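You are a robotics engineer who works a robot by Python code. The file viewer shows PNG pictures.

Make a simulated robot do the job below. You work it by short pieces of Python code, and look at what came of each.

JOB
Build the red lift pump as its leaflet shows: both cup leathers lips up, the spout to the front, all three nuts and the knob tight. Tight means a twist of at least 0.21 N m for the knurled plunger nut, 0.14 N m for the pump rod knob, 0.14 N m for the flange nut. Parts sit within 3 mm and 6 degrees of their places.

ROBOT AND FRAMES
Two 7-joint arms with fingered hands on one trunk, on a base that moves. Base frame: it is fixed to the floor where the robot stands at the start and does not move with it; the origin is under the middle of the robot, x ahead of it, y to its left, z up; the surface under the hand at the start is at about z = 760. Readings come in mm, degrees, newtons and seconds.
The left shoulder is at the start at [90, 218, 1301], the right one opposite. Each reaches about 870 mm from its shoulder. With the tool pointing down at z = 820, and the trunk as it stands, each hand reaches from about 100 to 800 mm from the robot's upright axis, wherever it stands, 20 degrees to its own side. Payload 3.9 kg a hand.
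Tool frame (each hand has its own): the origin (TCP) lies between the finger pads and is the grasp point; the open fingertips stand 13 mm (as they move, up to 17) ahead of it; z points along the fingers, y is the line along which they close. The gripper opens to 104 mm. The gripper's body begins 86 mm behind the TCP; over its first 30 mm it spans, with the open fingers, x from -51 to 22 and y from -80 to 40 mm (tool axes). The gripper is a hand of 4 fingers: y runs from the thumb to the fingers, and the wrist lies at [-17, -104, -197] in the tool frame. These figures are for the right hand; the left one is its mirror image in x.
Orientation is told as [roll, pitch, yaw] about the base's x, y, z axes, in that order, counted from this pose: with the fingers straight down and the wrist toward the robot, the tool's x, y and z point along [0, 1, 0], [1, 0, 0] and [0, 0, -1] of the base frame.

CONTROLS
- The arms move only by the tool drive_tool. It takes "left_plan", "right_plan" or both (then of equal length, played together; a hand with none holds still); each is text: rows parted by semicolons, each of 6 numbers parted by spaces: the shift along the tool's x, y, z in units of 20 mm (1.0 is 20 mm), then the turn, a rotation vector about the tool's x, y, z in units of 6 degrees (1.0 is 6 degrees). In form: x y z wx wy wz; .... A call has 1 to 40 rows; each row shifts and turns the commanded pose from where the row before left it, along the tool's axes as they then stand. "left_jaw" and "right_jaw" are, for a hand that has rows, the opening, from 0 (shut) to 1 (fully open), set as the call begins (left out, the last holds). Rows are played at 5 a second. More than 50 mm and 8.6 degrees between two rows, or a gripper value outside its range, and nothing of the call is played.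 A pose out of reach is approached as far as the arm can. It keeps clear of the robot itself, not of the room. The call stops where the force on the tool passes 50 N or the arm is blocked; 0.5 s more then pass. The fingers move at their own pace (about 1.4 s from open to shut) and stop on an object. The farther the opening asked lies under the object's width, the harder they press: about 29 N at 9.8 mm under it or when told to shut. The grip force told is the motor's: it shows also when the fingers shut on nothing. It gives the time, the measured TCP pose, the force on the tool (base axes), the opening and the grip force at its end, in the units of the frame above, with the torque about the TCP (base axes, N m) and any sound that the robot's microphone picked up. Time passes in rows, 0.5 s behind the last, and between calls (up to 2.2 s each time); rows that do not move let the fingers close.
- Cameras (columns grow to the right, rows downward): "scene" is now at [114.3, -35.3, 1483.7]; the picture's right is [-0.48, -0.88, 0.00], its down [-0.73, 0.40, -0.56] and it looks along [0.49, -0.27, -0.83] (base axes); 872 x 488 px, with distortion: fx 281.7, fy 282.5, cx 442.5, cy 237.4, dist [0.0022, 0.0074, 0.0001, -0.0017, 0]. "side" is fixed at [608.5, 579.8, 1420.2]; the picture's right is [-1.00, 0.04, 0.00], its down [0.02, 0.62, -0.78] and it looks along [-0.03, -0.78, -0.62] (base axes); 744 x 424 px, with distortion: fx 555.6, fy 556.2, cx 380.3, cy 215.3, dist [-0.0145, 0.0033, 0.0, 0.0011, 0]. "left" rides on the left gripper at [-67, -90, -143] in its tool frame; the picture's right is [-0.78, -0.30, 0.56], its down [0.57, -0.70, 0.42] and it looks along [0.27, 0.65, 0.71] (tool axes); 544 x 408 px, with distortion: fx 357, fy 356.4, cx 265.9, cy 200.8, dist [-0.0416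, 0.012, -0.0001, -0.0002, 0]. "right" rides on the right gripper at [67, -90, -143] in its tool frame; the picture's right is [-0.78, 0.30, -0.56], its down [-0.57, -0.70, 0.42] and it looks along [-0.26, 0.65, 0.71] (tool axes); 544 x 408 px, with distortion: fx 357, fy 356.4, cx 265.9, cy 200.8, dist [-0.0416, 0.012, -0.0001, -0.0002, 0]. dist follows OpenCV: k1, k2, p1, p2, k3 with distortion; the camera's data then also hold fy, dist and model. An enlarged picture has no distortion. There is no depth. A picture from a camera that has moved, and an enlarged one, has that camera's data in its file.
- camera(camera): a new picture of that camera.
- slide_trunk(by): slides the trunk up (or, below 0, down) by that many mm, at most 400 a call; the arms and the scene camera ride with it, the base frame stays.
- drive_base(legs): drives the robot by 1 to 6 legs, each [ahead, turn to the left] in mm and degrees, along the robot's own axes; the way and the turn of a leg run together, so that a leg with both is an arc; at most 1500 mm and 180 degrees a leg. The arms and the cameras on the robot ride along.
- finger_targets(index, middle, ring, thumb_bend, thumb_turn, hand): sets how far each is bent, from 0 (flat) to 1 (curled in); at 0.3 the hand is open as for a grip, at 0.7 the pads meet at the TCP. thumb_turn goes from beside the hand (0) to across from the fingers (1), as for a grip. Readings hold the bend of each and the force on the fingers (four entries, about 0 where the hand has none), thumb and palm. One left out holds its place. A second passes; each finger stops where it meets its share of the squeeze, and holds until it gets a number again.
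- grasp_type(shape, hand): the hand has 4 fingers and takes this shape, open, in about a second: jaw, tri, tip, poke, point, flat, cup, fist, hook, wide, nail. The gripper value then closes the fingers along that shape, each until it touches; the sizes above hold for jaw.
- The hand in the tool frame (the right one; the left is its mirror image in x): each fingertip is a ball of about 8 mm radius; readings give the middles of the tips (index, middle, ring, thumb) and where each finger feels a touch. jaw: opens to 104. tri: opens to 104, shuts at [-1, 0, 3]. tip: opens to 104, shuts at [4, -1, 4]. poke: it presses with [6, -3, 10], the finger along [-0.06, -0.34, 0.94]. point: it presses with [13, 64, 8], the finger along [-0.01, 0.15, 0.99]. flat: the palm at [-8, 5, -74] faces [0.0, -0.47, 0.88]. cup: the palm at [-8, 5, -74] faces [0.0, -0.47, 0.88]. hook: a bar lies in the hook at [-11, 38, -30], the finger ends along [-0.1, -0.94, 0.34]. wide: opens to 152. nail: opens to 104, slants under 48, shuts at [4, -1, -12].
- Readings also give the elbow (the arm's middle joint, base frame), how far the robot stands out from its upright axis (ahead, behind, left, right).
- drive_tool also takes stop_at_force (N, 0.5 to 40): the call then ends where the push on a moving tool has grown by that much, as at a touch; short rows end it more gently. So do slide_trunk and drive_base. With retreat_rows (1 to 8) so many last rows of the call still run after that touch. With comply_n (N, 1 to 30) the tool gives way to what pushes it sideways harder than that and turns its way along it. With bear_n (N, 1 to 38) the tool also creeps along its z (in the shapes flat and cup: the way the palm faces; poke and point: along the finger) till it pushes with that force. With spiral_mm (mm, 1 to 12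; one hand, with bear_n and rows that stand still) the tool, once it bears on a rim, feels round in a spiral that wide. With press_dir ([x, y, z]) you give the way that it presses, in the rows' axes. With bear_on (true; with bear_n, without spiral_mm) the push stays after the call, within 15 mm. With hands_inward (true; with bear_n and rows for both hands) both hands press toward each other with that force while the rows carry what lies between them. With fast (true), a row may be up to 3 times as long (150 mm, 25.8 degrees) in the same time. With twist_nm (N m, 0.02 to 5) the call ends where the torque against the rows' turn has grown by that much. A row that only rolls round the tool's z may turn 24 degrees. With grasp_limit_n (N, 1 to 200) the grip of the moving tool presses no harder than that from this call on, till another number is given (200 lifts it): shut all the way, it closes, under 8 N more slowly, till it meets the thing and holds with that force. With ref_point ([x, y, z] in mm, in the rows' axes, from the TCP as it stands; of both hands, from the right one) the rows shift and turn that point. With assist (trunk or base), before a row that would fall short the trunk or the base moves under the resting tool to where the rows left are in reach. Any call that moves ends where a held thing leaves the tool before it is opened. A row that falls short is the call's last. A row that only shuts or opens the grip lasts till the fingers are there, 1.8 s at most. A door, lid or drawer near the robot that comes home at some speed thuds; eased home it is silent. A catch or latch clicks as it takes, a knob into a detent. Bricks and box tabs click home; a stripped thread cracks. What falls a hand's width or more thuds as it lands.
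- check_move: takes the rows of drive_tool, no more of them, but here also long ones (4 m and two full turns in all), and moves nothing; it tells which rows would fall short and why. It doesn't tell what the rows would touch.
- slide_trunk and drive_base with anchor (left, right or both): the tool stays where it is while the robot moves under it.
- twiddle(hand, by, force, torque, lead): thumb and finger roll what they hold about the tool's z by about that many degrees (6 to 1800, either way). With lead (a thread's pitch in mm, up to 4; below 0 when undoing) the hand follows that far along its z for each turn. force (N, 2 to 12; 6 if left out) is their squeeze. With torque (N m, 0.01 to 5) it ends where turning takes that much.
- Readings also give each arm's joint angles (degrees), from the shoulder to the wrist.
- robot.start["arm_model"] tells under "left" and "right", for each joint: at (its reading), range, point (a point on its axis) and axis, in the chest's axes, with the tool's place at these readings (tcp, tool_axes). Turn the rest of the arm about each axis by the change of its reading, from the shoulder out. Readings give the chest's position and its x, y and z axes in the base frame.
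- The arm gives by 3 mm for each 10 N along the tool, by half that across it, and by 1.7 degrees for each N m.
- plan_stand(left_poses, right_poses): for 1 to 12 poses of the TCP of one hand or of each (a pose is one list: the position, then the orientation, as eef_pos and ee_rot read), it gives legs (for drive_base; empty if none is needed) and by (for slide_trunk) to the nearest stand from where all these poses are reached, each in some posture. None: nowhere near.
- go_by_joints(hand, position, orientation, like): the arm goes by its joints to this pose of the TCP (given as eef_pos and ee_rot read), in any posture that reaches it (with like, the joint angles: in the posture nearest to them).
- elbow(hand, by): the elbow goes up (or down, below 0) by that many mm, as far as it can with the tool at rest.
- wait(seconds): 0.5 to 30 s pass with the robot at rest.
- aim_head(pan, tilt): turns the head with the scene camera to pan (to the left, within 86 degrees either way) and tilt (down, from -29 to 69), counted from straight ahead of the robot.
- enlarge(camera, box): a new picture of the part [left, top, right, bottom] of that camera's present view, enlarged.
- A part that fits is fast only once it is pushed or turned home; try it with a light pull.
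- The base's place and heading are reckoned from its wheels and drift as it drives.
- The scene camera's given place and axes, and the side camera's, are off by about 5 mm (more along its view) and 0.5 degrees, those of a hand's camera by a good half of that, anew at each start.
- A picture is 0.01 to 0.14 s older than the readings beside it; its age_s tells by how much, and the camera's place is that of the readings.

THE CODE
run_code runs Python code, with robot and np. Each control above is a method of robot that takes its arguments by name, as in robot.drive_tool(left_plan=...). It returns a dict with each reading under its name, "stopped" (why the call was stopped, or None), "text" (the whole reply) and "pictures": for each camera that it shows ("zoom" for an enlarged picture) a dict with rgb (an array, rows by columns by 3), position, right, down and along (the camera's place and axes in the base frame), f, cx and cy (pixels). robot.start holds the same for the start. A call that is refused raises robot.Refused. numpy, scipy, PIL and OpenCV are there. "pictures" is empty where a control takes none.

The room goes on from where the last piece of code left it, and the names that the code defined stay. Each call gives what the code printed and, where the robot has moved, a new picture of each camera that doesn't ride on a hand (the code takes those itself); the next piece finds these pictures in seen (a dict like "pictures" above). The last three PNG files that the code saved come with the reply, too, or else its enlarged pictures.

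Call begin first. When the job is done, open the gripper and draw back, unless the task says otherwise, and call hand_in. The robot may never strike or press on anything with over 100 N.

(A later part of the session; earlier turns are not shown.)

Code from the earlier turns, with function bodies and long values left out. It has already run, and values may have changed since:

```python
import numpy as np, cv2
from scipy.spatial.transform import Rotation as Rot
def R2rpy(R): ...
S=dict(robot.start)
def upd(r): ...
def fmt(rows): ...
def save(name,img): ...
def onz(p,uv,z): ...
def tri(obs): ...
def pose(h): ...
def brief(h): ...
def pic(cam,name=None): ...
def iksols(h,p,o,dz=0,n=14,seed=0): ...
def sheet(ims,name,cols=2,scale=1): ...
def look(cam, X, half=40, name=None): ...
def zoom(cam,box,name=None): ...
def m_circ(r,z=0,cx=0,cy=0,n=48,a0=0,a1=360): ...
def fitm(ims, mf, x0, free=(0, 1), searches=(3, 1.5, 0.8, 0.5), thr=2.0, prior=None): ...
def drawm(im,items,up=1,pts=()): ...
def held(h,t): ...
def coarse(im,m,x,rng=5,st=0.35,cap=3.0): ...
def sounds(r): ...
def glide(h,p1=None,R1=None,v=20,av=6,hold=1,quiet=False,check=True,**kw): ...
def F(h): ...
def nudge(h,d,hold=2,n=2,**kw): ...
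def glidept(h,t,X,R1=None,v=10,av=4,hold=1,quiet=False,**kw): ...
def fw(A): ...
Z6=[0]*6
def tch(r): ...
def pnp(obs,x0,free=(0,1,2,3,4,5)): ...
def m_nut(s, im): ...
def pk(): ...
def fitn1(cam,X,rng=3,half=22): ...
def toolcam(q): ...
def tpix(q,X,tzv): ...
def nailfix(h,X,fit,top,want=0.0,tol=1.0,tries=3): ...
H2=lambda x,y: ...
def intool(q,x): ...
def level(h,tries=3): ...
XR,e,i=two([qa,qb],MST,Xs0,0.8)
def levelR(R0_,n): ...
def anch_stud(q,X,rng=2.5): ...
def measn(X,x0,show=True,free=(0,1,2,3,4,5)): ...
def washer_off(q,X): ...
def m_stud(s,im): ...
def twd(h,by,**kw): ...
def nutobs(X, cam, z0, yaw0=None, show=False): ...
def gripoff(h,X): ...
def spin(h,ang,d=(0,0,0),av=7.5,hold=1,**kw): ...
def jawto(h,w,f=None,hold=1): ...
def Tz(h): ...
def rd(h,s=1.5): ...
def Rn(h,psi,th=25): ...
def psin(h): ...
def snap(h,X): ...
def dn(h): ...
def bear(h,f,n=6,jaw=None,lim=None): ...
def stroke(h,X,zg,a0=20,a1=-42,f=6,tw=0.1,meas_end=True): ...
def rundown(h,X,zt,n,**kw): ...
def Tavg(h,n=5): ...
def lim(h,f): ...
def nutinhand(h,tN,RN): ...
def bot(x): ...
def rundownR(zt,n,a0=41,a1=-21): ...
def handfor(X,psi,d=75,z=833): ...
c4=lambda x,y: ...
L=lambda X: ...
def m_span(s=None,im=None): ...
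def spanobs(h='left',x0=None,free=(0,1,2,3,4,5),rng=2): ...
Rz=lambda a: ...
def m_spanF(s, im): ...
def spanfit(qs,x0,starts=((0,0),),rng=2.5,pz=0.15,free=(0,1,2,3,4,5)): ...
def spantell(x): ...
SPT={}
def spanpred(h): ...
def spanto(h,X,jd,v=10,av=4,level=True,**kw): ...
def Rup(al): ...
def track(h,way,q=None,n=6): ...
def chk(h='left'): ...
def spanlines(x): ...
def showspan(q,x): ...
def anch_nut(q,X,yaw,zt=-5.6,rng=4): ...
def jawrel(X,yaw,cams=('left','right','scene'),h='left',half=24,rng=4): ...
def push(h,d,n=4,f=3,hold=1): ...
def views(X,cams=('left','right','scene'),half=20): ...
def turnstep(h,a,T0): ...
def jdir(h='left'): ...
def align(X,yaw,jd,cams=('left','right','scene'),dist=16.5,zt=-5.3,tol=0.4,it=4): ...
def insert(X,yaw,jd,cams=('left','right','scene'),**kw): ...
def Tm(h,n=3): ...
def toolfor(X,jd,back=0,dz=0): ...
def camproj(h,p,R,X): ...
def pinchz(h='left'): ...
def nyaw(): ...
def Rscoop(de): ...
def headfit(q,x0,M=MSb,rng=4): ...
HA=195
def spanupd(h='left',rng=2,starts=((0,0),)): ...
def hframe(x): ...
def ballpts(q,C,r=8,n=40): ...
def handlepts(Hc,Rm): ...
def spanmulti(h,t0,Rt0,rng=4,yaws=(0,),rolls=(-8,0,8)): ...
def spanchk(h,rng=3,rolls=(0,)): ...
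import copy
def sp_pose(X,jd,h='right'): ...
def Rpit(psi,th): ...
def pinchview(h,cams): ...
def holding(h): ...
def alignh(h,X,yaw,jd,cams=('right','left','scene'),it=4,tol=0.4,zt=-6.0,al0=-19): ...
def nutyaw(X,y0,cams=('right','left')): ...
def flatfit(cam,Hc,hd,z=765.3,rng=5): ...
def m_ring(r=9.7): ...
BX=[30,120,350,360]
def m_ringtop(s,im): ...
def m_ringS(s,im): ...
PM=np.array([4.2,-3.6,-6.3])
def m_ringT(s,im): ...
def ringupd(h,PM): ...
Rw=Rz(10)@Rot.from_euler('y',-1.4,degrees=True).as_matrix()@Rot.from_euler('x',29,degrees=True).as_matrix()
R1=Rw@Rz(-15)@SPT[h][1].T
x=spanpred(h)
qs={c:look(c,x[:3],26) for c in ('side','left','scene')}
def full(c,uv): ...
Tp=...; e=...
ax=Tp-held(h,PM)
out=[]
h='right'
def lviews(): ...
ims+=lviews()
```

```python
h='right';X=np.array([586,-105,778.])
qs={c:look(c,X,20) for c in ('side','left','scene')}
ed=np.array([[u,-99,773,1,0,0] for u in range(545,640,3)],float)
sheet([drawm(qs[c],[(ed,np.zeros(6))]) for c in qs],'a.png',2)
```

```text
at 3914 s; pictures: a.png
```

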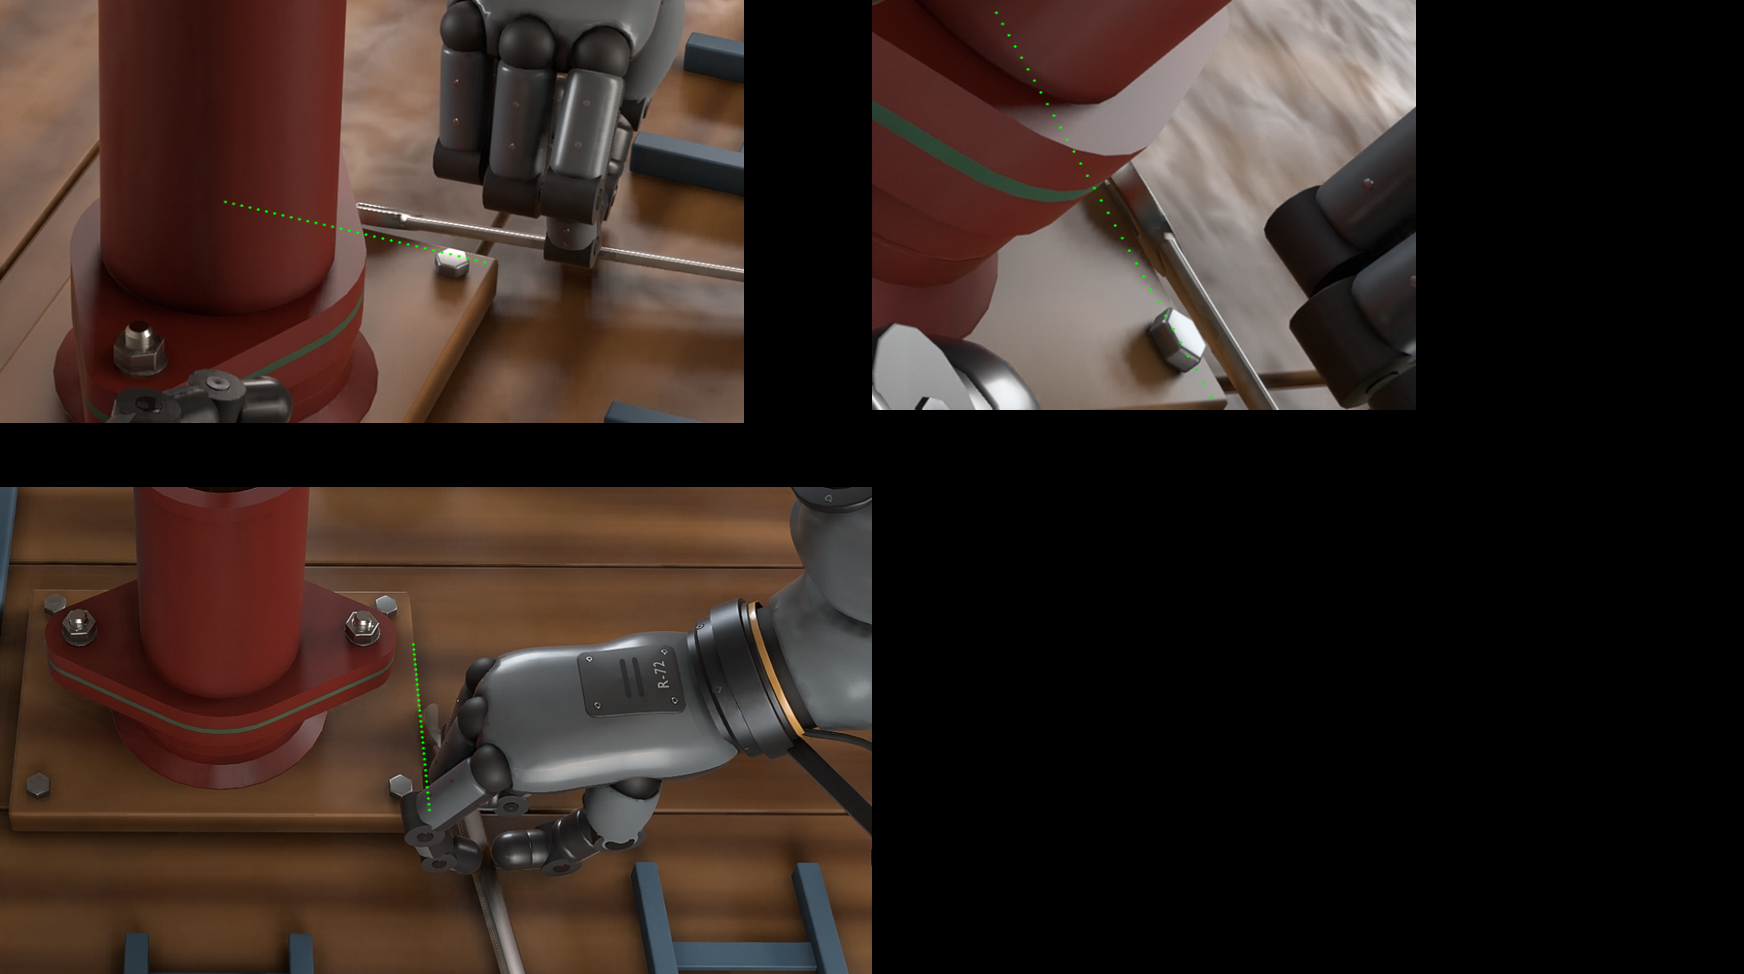

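```python
h='right';X=np.array([586,-105,778.])
nudge(h,[0,5,0],n=5);print(held(h,PM),tch(S),S['right_finger forces'],F(h))
def ev():
    qs={c:look(c,X,20) for c in ('side','left','scene')};o=[]
    for c in qs:
        im=drawm(qs[c],[(ed,np.zeros(6))]);H_,W_=im.shape[:2];o.append(cv2.resize(im[(H_-272)//2:(H_+272)//2,(W_-362)//2:(W_+362)//2],None,fx=1.5,fy=1.5))
    return o
sheet(ev(),'a.png',3)
```

```text
[ 522.41 -117.23  772.76] ['right_touch: [[5.8, 3.0, -7.9], -, -, [-4.3, -9.3, -5.6]]'] [6.2, 0.0, 0.0, 0.0, 5.2, 0.1] [ 0.09 -1.49  1.26]
at 3915 s; pictures: scene, side, a.png
```

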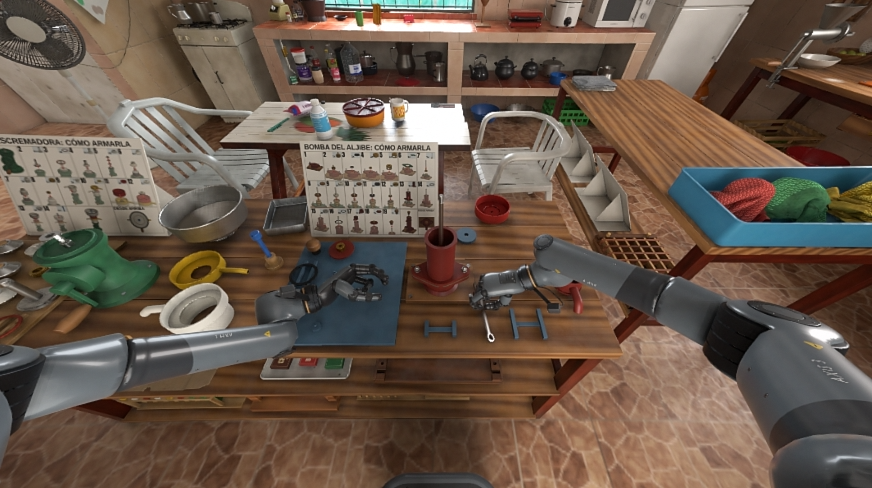

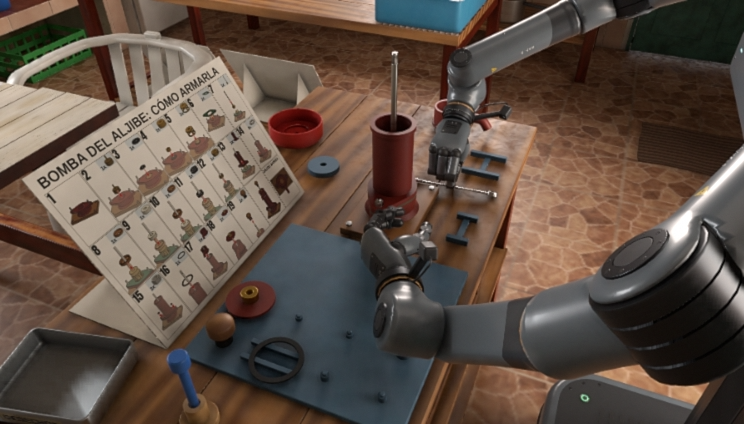

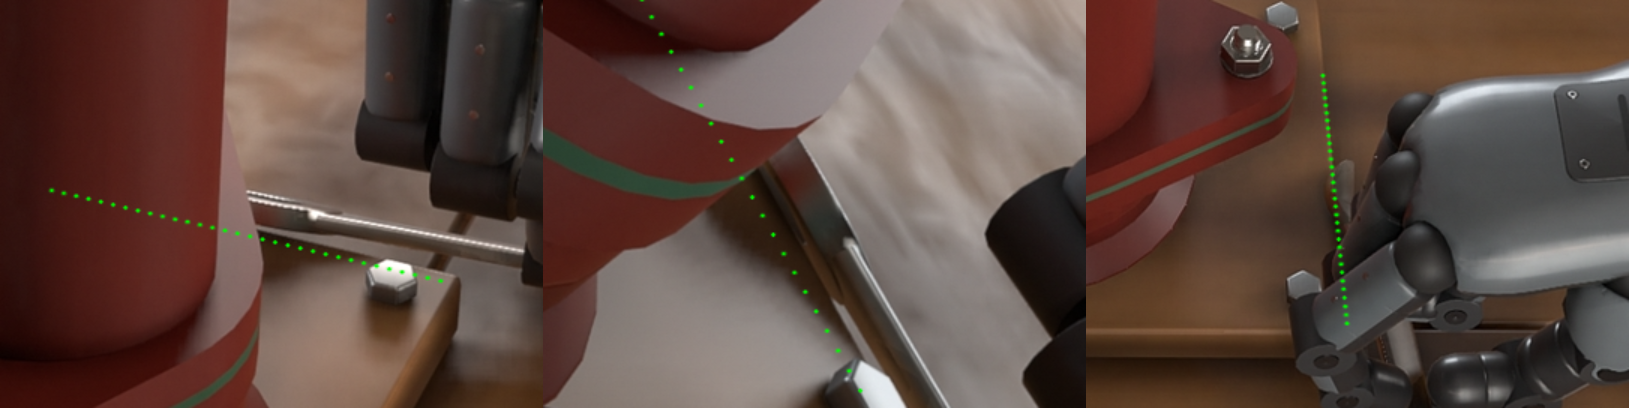

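```python
h='right'
nudge(h,[0,2.5,1.0],n=4);print(held(h,PM),tch(S),S['right_finger forces'],F(h))
sheet(ev(),'a.png',3)
```

```text
[ 522.36 -112.45  773.36] ['right_touch: [[6.0, 2.9, -9.4], -, -, [-5.1, -8.3, -5.9]]'] [6.1, 0.1, 0.0, 0.1, 4.9, 0.0] [ 0.38 -1.17  1.73]
at 3917 s; pictures: scene, side, a.png
```

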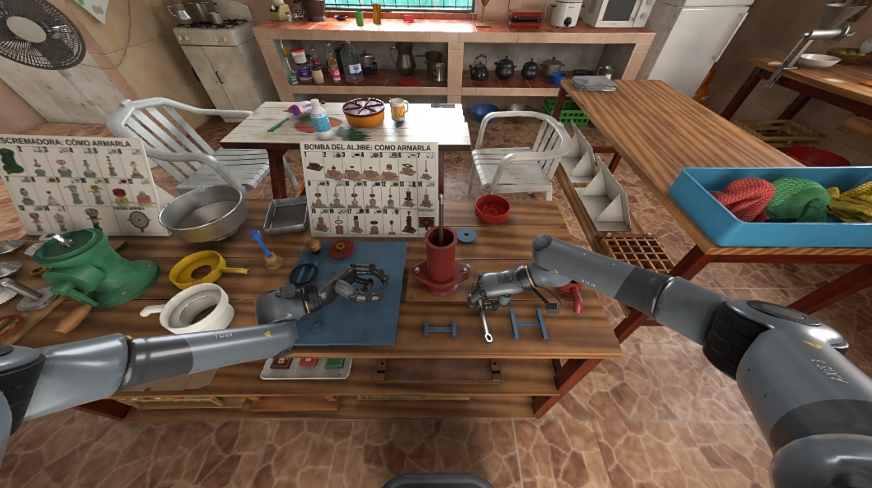

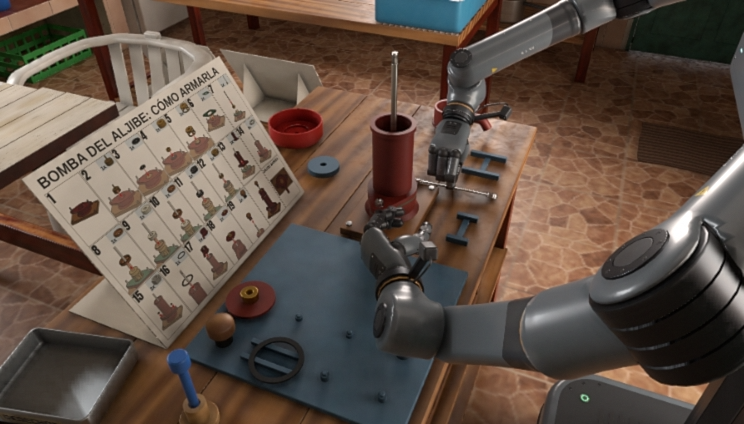

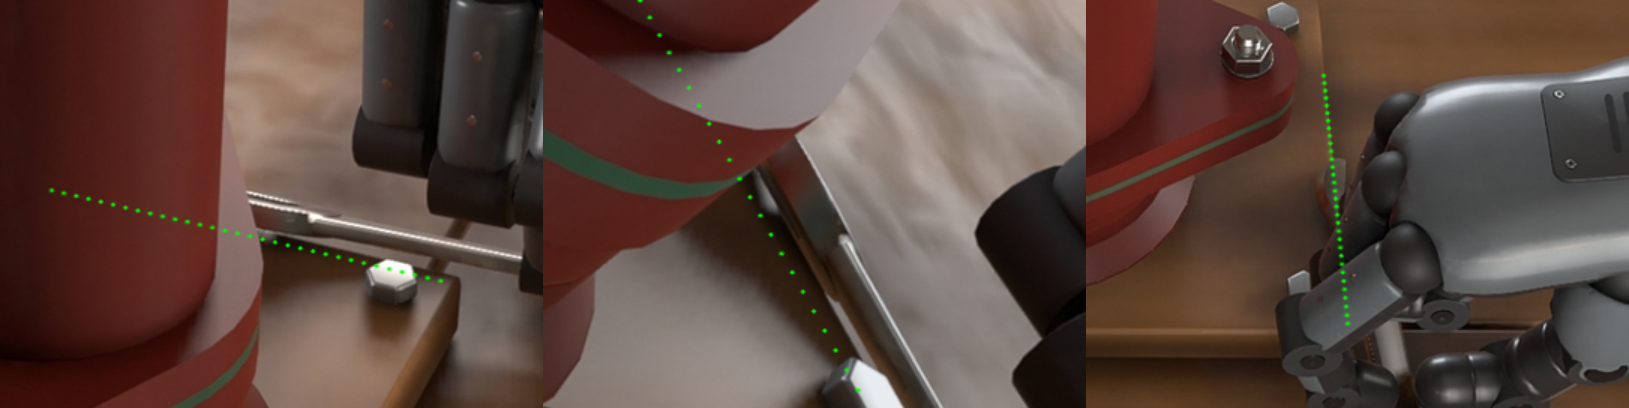

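```python
h='right';R=pose(h)[1]
r=upd(robot.drive_tool(right_plan=fmt([np.r_[R.T@np.array([0,0,0.8])/20,0,0,0]]*2+[Z6]*3),right_jaw=0.16));sounds(r);brief(h);print(tch(S))
ims=ev()
jawto(h,0.24,5,hold=1);
p,R=pose(h);glide(h,p+[0,-4,25],v=5)
ims+=ev()
sheet(ims,'a.png',3)
```

```text
right p [ 525.  -107.2  770.1] rpy [  3.6 -20.7  87.5] F [-0.7 -1.1  0.6] T [0.01 0.01 0.01] w 17.1 gf 0.0 ff [0.0, 0.0, 0.1, 0.0, 0.2, 0.0] stop: None
[]
right p [ 525.6 -110.7  794.8] rpy [  3.6 -20.7  87.5] F [0.2 0.4 0.6] T [-0.05  0.02  0.02] w 24.3 gf 0.0 ff [0.0, 0.1, 0.0, 0.0, 0.1, 0.0] stop: None
at 3921 s; pictures: scene, side, a.png
```

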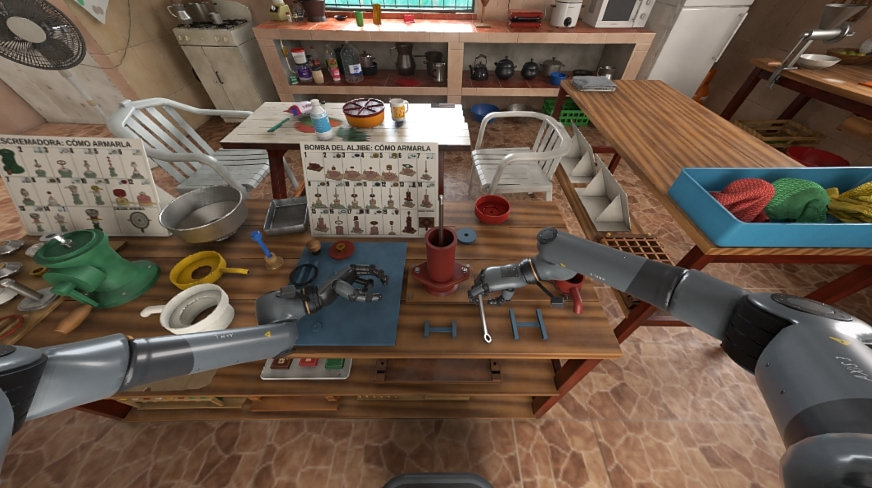

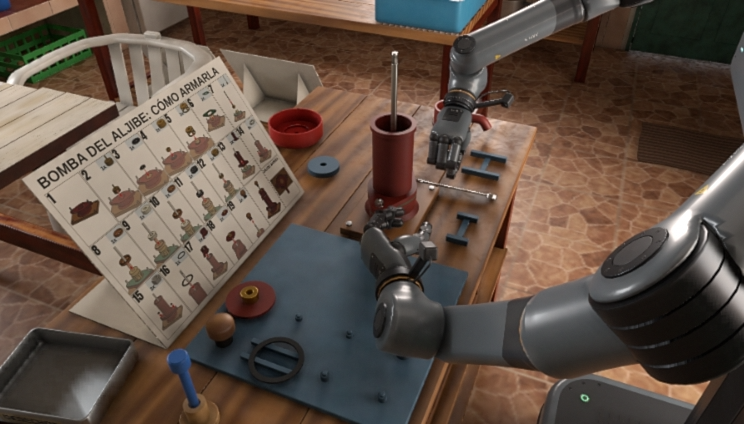

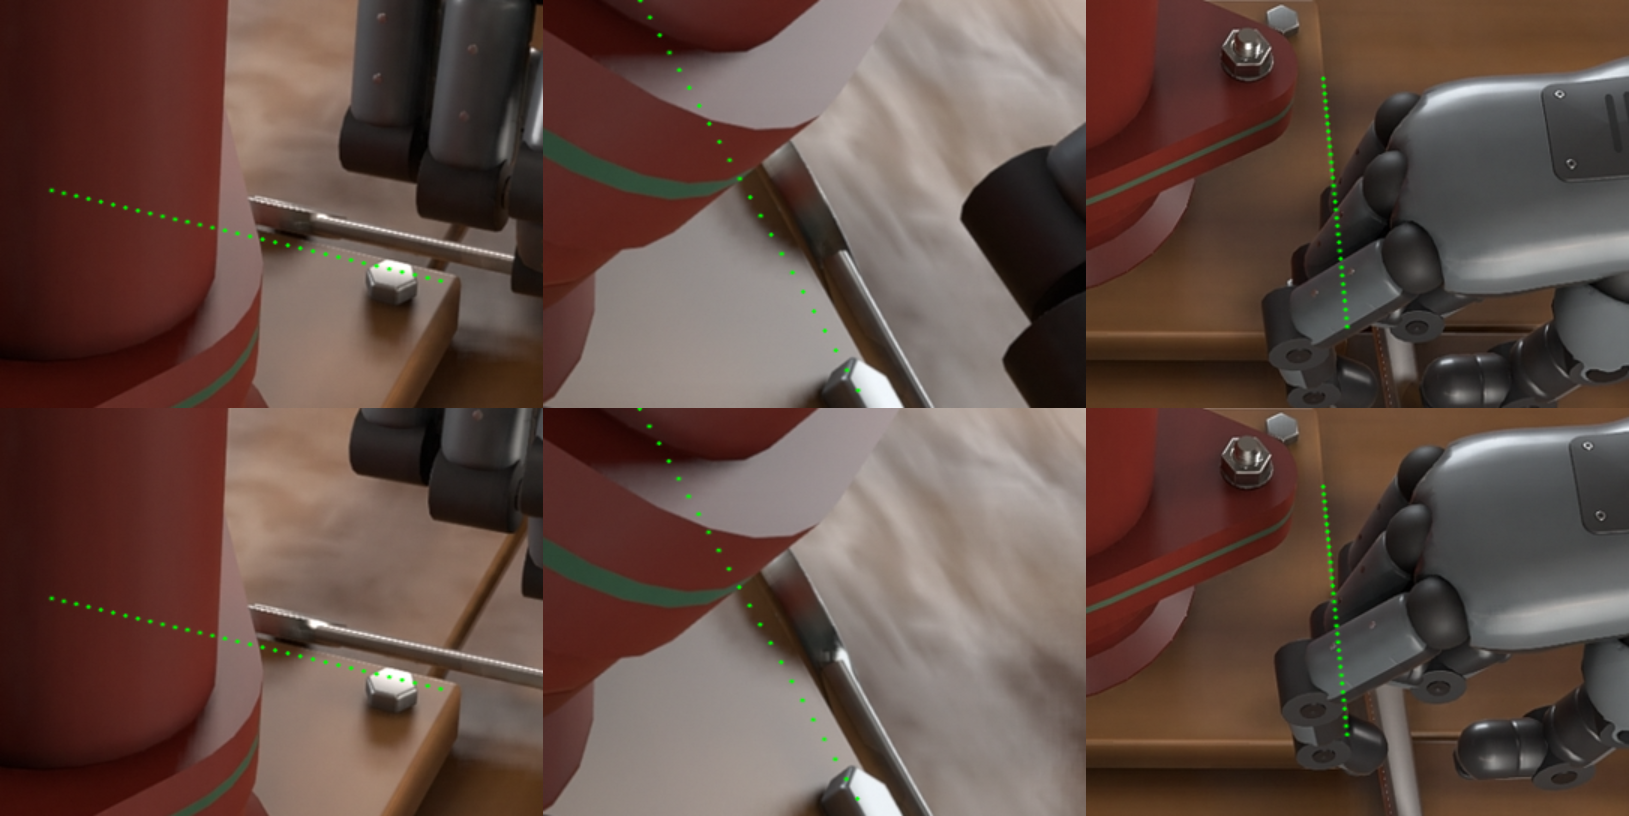

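```python
h='right'
glide(h,[505,-118,815],[0,0,95],v=8,av=4);print(S['right_joint angles'])
r=upd(robot.grasp_type(shape='tri',hand=h));jawto(h,0.24,4,hold=3);print(S['right_fingertips'],S['right_gripper_width'])
ch=copy.deepcopy(S['chest position']);print(ch)
def pose2(jd,d=82):
    R=Rz(jd-75)@Rot.from_euler('y',5,degrees=True).as_matrix()@Rup(0);return XR+[0,0,-7]-R@np.array([-d,0,0]),R
for zc in (1240,1160,1080):
    S['chest position']=[ch[0],ch[1],zc];print('trunk',zc)
    for jd in (150,120,90,60,35):
        p,R=pose2(jd);so=iksols(h,p,R,n=10);print('  ',jd,p.round(0),[(q.round(0).tolist(),round(m),pts[3].round(0).tolist()) for q,m,pts in so[:2]])
S['chest position']=ch
save('a.png',pic(h)['rgb'])
```

```text
right p [ 506.3 -118.9  813.3] rpy [ 0.1 -0.1 95.1] F [ 0.1 -0.4  0.3] T [0.03 0.   0.02] w 24.3 gf 0.0 ff [0.0, 0.1, 0.1, 0.1, 0.0, 0.1] stop: None
[62.5, 58.5, -85.8, 97.5, 114.4, -41.0, -63.7]
[[8.7, 19.9, 3.6], [-11.8, 21.4, 4.2], [-29.4, -6.7, -54.1], [-0.3, -21.8, 3.7]] 24.7
[0.4, -0.2, 1237.8]
trunk 1240
   150 [686. -90. 832.] [([46.0, 30.0, -55.0, 32.0, -57.0, 56.0, -99.0], 30, [305.0, -312.0, 1079.0]), ([59.0, -11.0, 71.0, 42.0, -3.0, -83.0, 79.0], 12, [323.0, -153.0, 1092.0])]
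   120 [ 664. -127.  832.] [([41.0, 51.0, -72.0, 70.0, -59.0, 15.0, -59.0], 68, [260.0, -408.0, 1108.0]), ([21.0, 34.0, -28.0, 68.0, -103.0, 38.0, -51.0], 57, [205.0, -362.0, 1020.0])]
   90 [ 628. -148.  832.] [([38.0, 54.0, -81.0, 97.0, -7.0, -37.0, -91.0], 47, [242.0, -420.0, 1103.0]), ([18.0, 41.0, -35.0, 93.0, -157.0, 40.0, 29.0], 7, [183.0, -393.0, 1031.0])]
   60 [ 585. -148.  832.] [([30.0, 38.0, -73.0, 98.0, -10.0, -72.0, -81.0], 43, [228.0, -367.0, 1038.0]), ([66.0, 42.0, -96.0, 96.0, -161.0, 70.0, 112.0], 3, [340.0, -343.0, 1171.0])]
   35 [ 554. -131.  832.] [([79.0, 23.0, -109.0, 80.0, -136.0, 81.0, 134.0], 28, [375.0, -238.0, 1196.0]), ([18.0, 10.0, -53.0, 82.0, -28.0, -89.0, -83.0], 26, [180.0, -244.0, 970.0])]
trunk 1160
   150 [686. -90. 832.] [([47.0, 40.0, -54.0, 50.0, -61.0, 56.0, -85.0], 48, [300.0, -360.0, 1027.0]), ([73.0, -17.0, 91.0, 57.0, -21.0, -92.0, 76.0], 6, [334.0, -106.0, 1062.0])]
   120 [ 664. -127.  832.] [([51.0, 62.0, -77.0, 82.0, -67.0, 17.0, -40.0], 62, [268.0, -434.0, 1090.0]), ([23.0, 41.0, -27.0, 80.0, -106.0, 45.0, -37.0], 58, [211.0, -393.0, 967.0])]
   90 [ 628. -148.  832.] [([46.0, 63.0, -82.0, 111.0, 4.0, -43.0, -95.0], 33, [250.0, -443.0, 1074.0]), ([31.0, 56.0, -46.0, 104.0, -150.0, 46.0, 44.0], 14, [224.0, -436.0, 1027.0])]
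   60 [ 585. -148.  832.] [([41.0, 47.0, -78.0, 112.0, 2.0, -81.0, -78.0], 32, [264.0, -393.0, 1015.0]), ([72.0, 50.0, -92.0, 106.0, -153.0, 74.0, 107.0], 11, [337.0, -367.0, 1136.0])]
   35 [ 554. -131.  832.] [([89.0, 30.0, -107.0, 91.0, -130.0, 85.0, 132.0], 30, [379.0, -257.0, 1175.0]), ([69.0, 36.0, -100.0, 106.0, 31.0, -97.0, -42.0], 18, [353.0, -313.0, 1091.0])]
trunk 1080
   150 [686. -90. 832.] [([55.0, 51.0, -63.0, 61.0, -53.0, 55.0, -77.0], 59, [305.0, -392.0, 1000.0]), ([88.0, -18.0, 105.0, 64.0, -34.0, -97.0, 74.0], 5, [342.0, -83.0, 1040.0])]
   120 [ 664. -127.  832.] [([46.0, 65.0, -58.0, 89.0, -84.0, 32.0, -25.0], 55, [251.0, -449.0, 1015.0]), ([73.0, 71.0, -97.0, 92.0, -52.0, 14.0, -40.0], 50, [277.0, -441.0, 1098.0])]
   90 [ 628. -148.  832.] [([46.0, 67.0, -54.0, 111.0, -139.0, 49.0, 50.0], 25, [246.0, -454.0, 1021.0]), ([55.0, 70.0, -82.0, 121.0, 16.0, -47.0, -98.0], 23, [252.0, -456.0, 1048.0])]
   60 [ 585. -148.  832.] [([57.0, 56.0, -83.0, 123.0, 16.0, -85.0, -74.0], 21, [296.0, -408.0, 1012.0]), ([80.0, 57.0, -89.0, 113.0, -144.0, 77.0, 103.0], 20, [331.0, -382.0, 1106.0])]
   35 [ 554. -131.  832.] [([98.0, 37.0, -105.0, 99.0, -122.0, 87.0, 129.0], 28, [372.0, -272.0, 1155.0]), ([87.0, 41.0, -106.0, 117.0, 47.0, -96.0, -38.0], 19, [366.0, -311.0, 1105.0])]
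at 3926 s; pictures: scene, side, a.png
```

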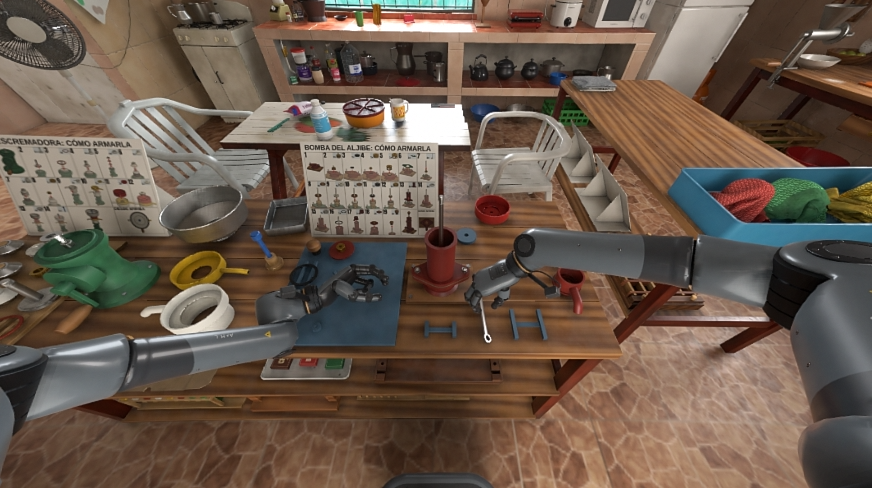

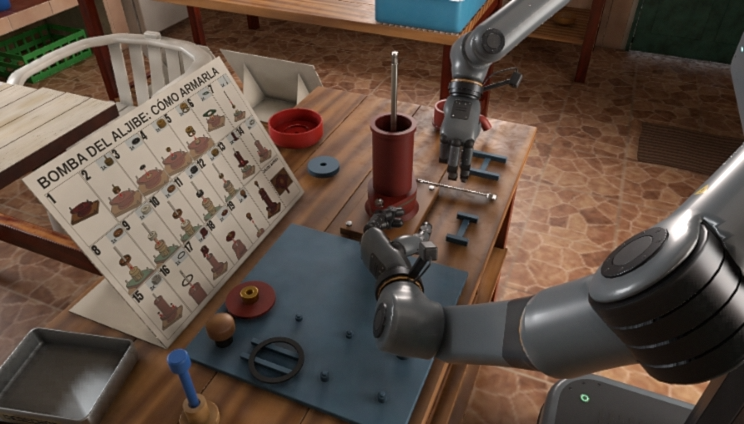

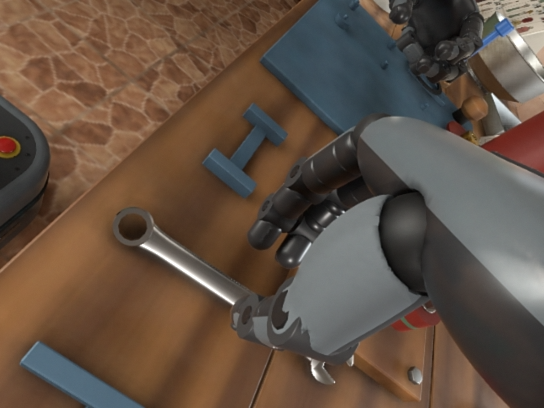

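```python
h='right'
glide(h,[480,-122,815],[0,0,95],v=8,av=4,quiet=True)
C=np.array([440,-125,773.]);Hc=np.array([589,-107,774.])
qa=look(h,C,20);qb=look('scene',C,20);qc=look('left',C,22);qd=look('scene',Hc,24);qe=look(h,Hc,24)
def cr(im): H_,W_=im.shape[:2];return im[(H_-408)//2:(H_+408)//2,(W_-544)//2:(W_+544)//2]
sheet([cr(q['rgb']) for q in (qa,qb,qc,qd,qe)],'a.png',3)
```

```text
at 3928 s; pictures: scene, side, a.png
```

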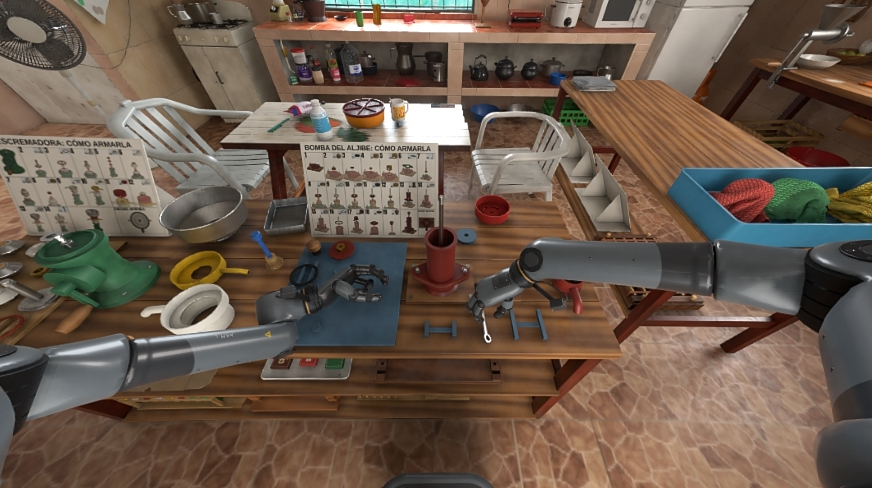

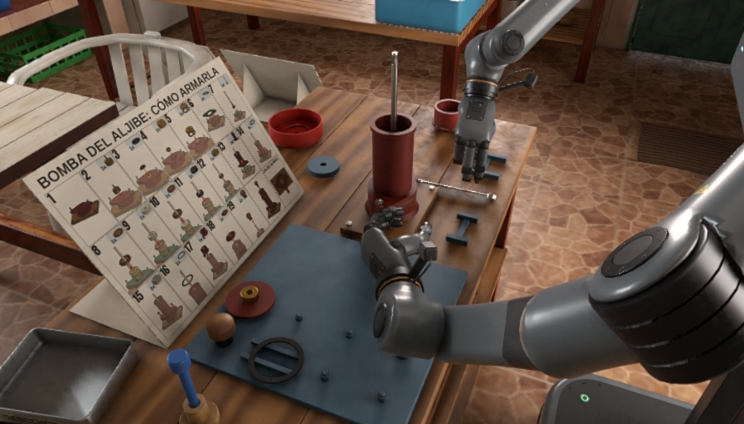

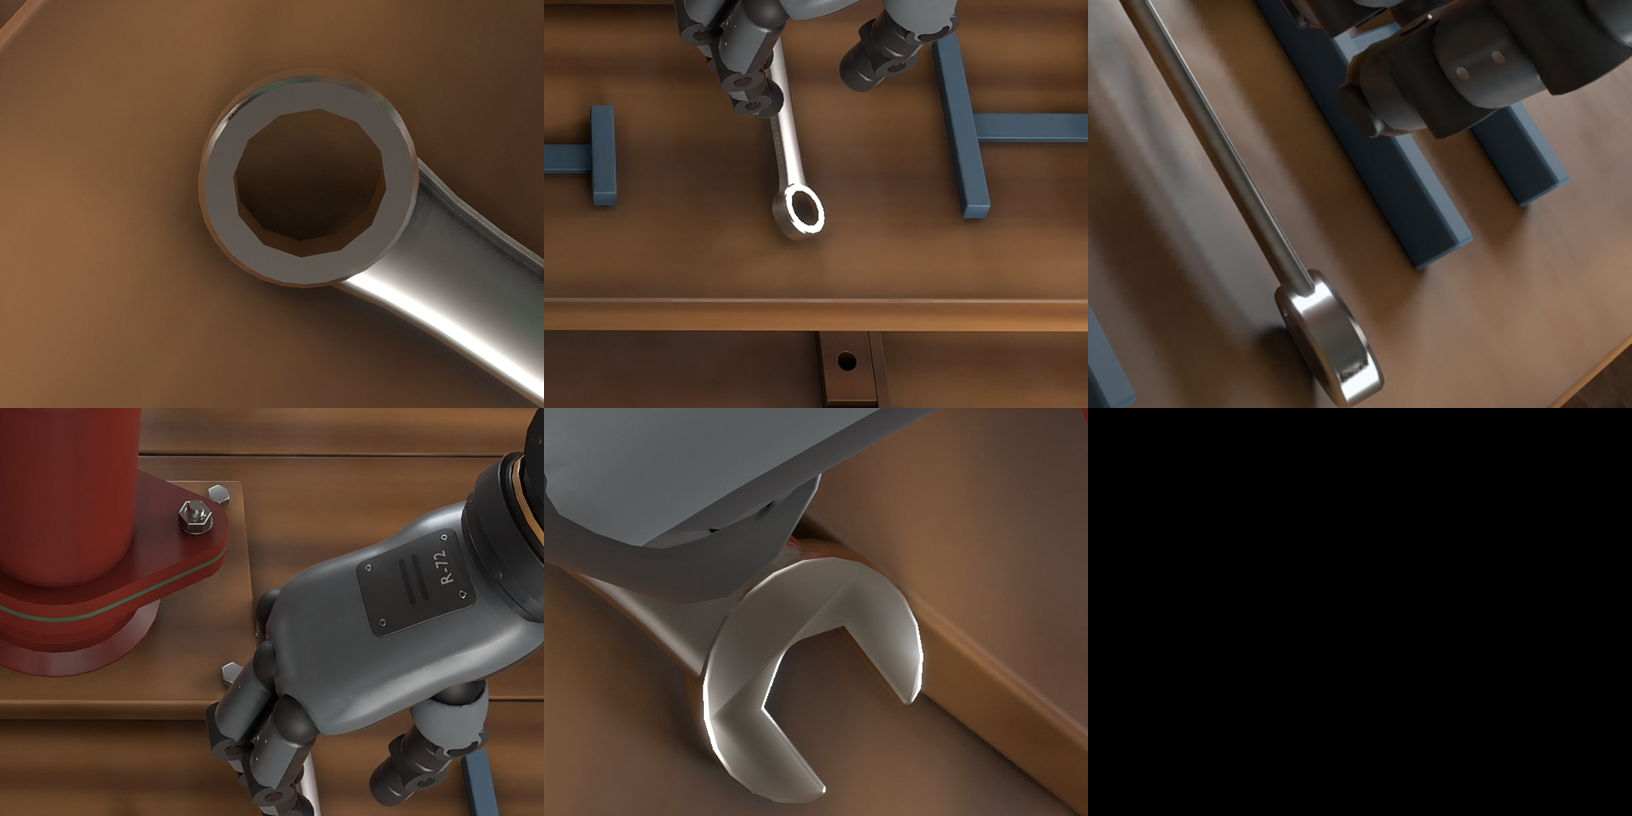

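```python
h='right'
Rg,e=tri([(qa,(309,182)),(qb,(805-544+164,209+39))]);print(Rg,e)
Rg=onz(qa,(309,182),774.5);Hc=onz(qe,(812-544,678-408),775.);print(Rg,Hc,np.linalg.norm(Hc-Rg))
hd=np.degrees(np.arctan2(*(Hc-Rg)[[1,0]]));Rh=Rz(hd)@Rot.from_euler('x',38,degrees=True).as_matrix()
x,n,m=spanfit([qe],np.r_[Hc,np.degrees(Rot.from_matrix(Rh@Rz(-15)).as_rotvec())],rng=4,pz=1.0);print(x[:3],n,m,Rot.from_matrix(hframe(x)).as_euler('ZYX',degrees=True))
Hm=x[:3]-2.65*Rh[:,2];Rm_=Rg-4.35*Rh[:,2];hd=np.degrees(np.arctan2(*(Hm-Rm_)[[1,0]]));PP=Hm+(Rm_-Hm)*80/151;print(hd,PP)
ims=[drawm(qe,[(m_spanF,x)])]
PP=PP+0.7*fw(hd-90)
glide(h,[PP[0],PP[1],795],[0,0,hd+90],v=8,av=3);glide(h,[PP[0],PP[1],782],v=5)
r=push(h,[0,0,-12],n=12,f=2);print(tch(r),S['right_fingertips'])
ims+=[zoom(h,[100,170,340,350])['rgb'],cr(look('scene',PP,30)['rgb']),look('left',PP,40)['rgb']]
sheet(ims,'a.png',2)
```

```text
[ 440.89 -120.43  770.72] [1.73, 1.73]
[ 441.98 -121.42  774.5 ] [ 590.75 -114.99  775.  ] 148.9119946390129
[ 589.53 -117.46  778.46] 90 0.07 [ 2.2  -1.51 33.96]
1.133331805173504 [ 511.26 -117.37  773.56]
right p [ 509.6 -118.8  793.7] rpy [ 0.   0.  91.2] F [0.5 0.2 0.9] T [ 0.02 -0.02 -0.02] w 24.2 gf 0.1 ff [0.1, 0.0, 0.0, 0.0, 0.0, 0.0] stop: None
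right p [ 511.8 -116.5  781.4] rpy [ 0.   0.  91.3] F [-0.5 -0.9  0.1] T [ 0.01  0.   -0.01] w 24.2 gf 0.0 ff [0.1, 0.0, 0.0, 0.1, 0.0, 0.0] stop: None
right p [ 511.5 -117.   773.3] rpy [ 0.   0.  91.3] F [ 0.2 -0.2  0.2] T [0.   0.   0.03] w 24.7 gf 0.1 ff [0.0, 0.1, 0.1, 0.1, 0.4, 0.1] stop: stopped in row 12 (right hand): the force on the tool changed by as much as was asked; the commanded pose now lies on the row's line, as far along as the tool got
['right_touch: [-, -, -, [3.6, -24.8, 13.4]]'] [[8.7, 19.9, 3.6], [-11.8, 21.4, 4.2], [-29.4, -6.7, -54.1], [1.0, -21.3, 3.1]]
at 3934 s; pictures: scene, side, a.png
```

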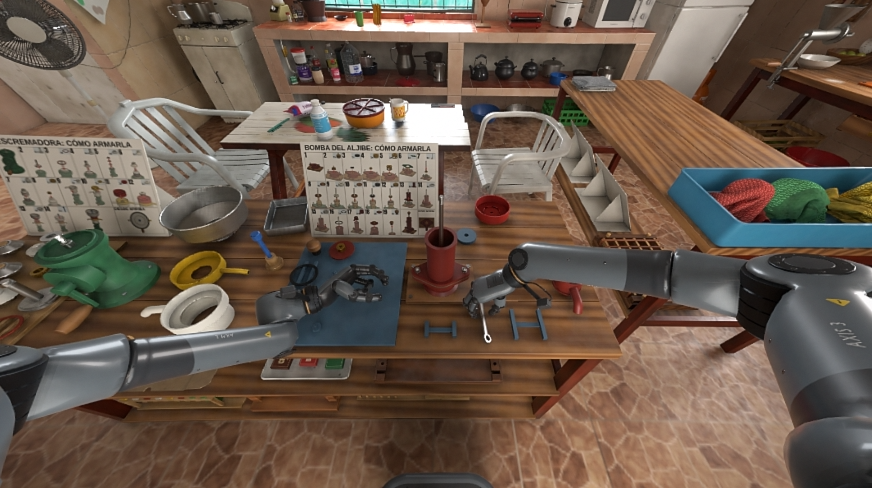

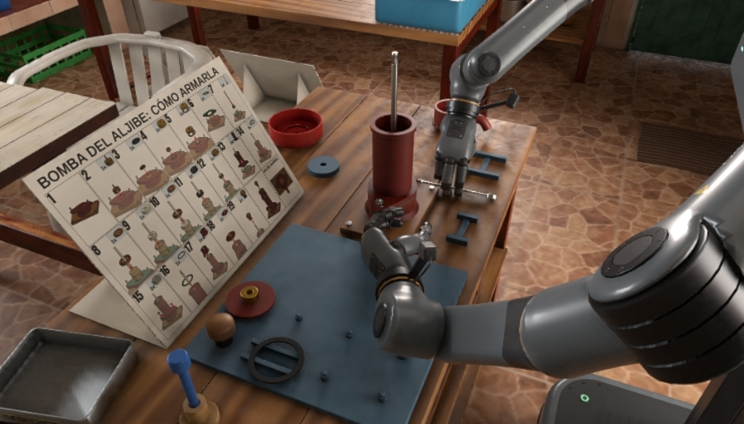

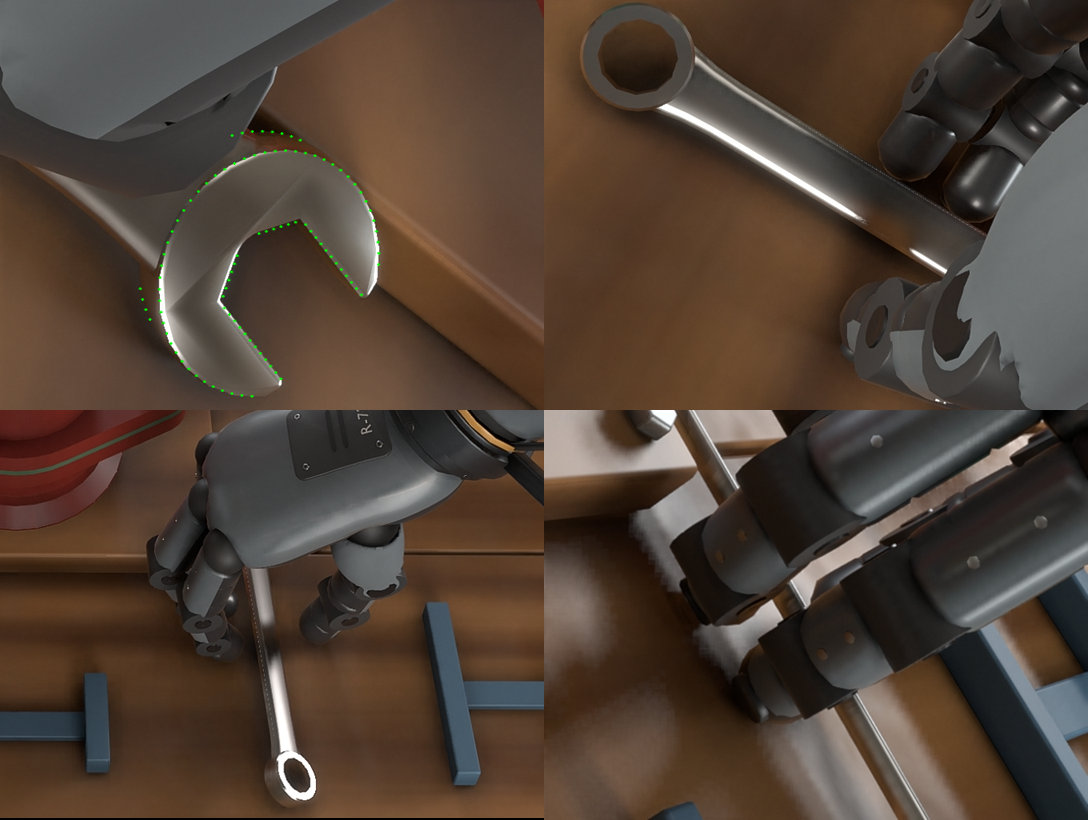

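```python
h='right'
nudge(h,[0,1.8,0.5],n=3);brief(h);print(tch(S))
ims=[]
for w in (0.15,0.10,0.06):
    jawto(h,w,4,hold=3);print(w,S['right_gripper_width'],S['right_fingertips'],tch(S),S['right_finger forces'])
    ims+= [cr(look('scene',PP,30)['rgb']),zoom(h,[100,170,340,350])['rgb']]
sheet(ims[0::2]+ims[1::2],'a.png',3)
```

```text
right p [ 512.4 -116.6  773.5] rpy [-0.1  0.  91.3] F [-0.1 -0.3  0.4] T [ 0.01 -0.02  0.02] w 24.2 gf 0.1 ff [0.0, 0.0, 0.1, 0.1, 0.7, 0.0] stop: None
['right_touch: [-, -, -, [3.6, -25.0, 13.1]]']
0.15 15.5 [[8.6, 15.7, 4.0], [-11.7, 16.0, 3.6], [-29.4, -6.7, -54.1], [-0.1, -16.5, 3.0]] ['right_touch: [-, -, -, [3.8, -20.0, 12.3]]'] [0.0, 0.1, 0.0, 0.0, 0.3, 0.0]
0.1 12.9 [[8.1, 13.8, 4.2], [-11.1, 14.1, 2.8], [-29.5, -6.0, -61.0], [0.7, -11.6, 2.2]] ['right_touch: [[7.5, 6.7, 0.6], [-11.1, 7.3, -0.2], -, [0.6, -5.1, 5.2]]'] [0.9, 0.9, 0.1, 0.1, 2.1, 0.1]
0.06 13.2 [[8.0, 13.2, 3.2], [-10.3, 12.7, 3.0], [-29.5, -6.0, -61.0], [0.7, -11.6, 2.2]] ['right_touch: [[8.6, 6.3, 0.3], [-11.4, 7.0, 0.5], -, [0.0, -5.0, 4.7]]'] [1.0, 0.7, 0.0, 0.1, 2.1, 0.1]
at 3938 s; pictures: scene, side, a.png
```

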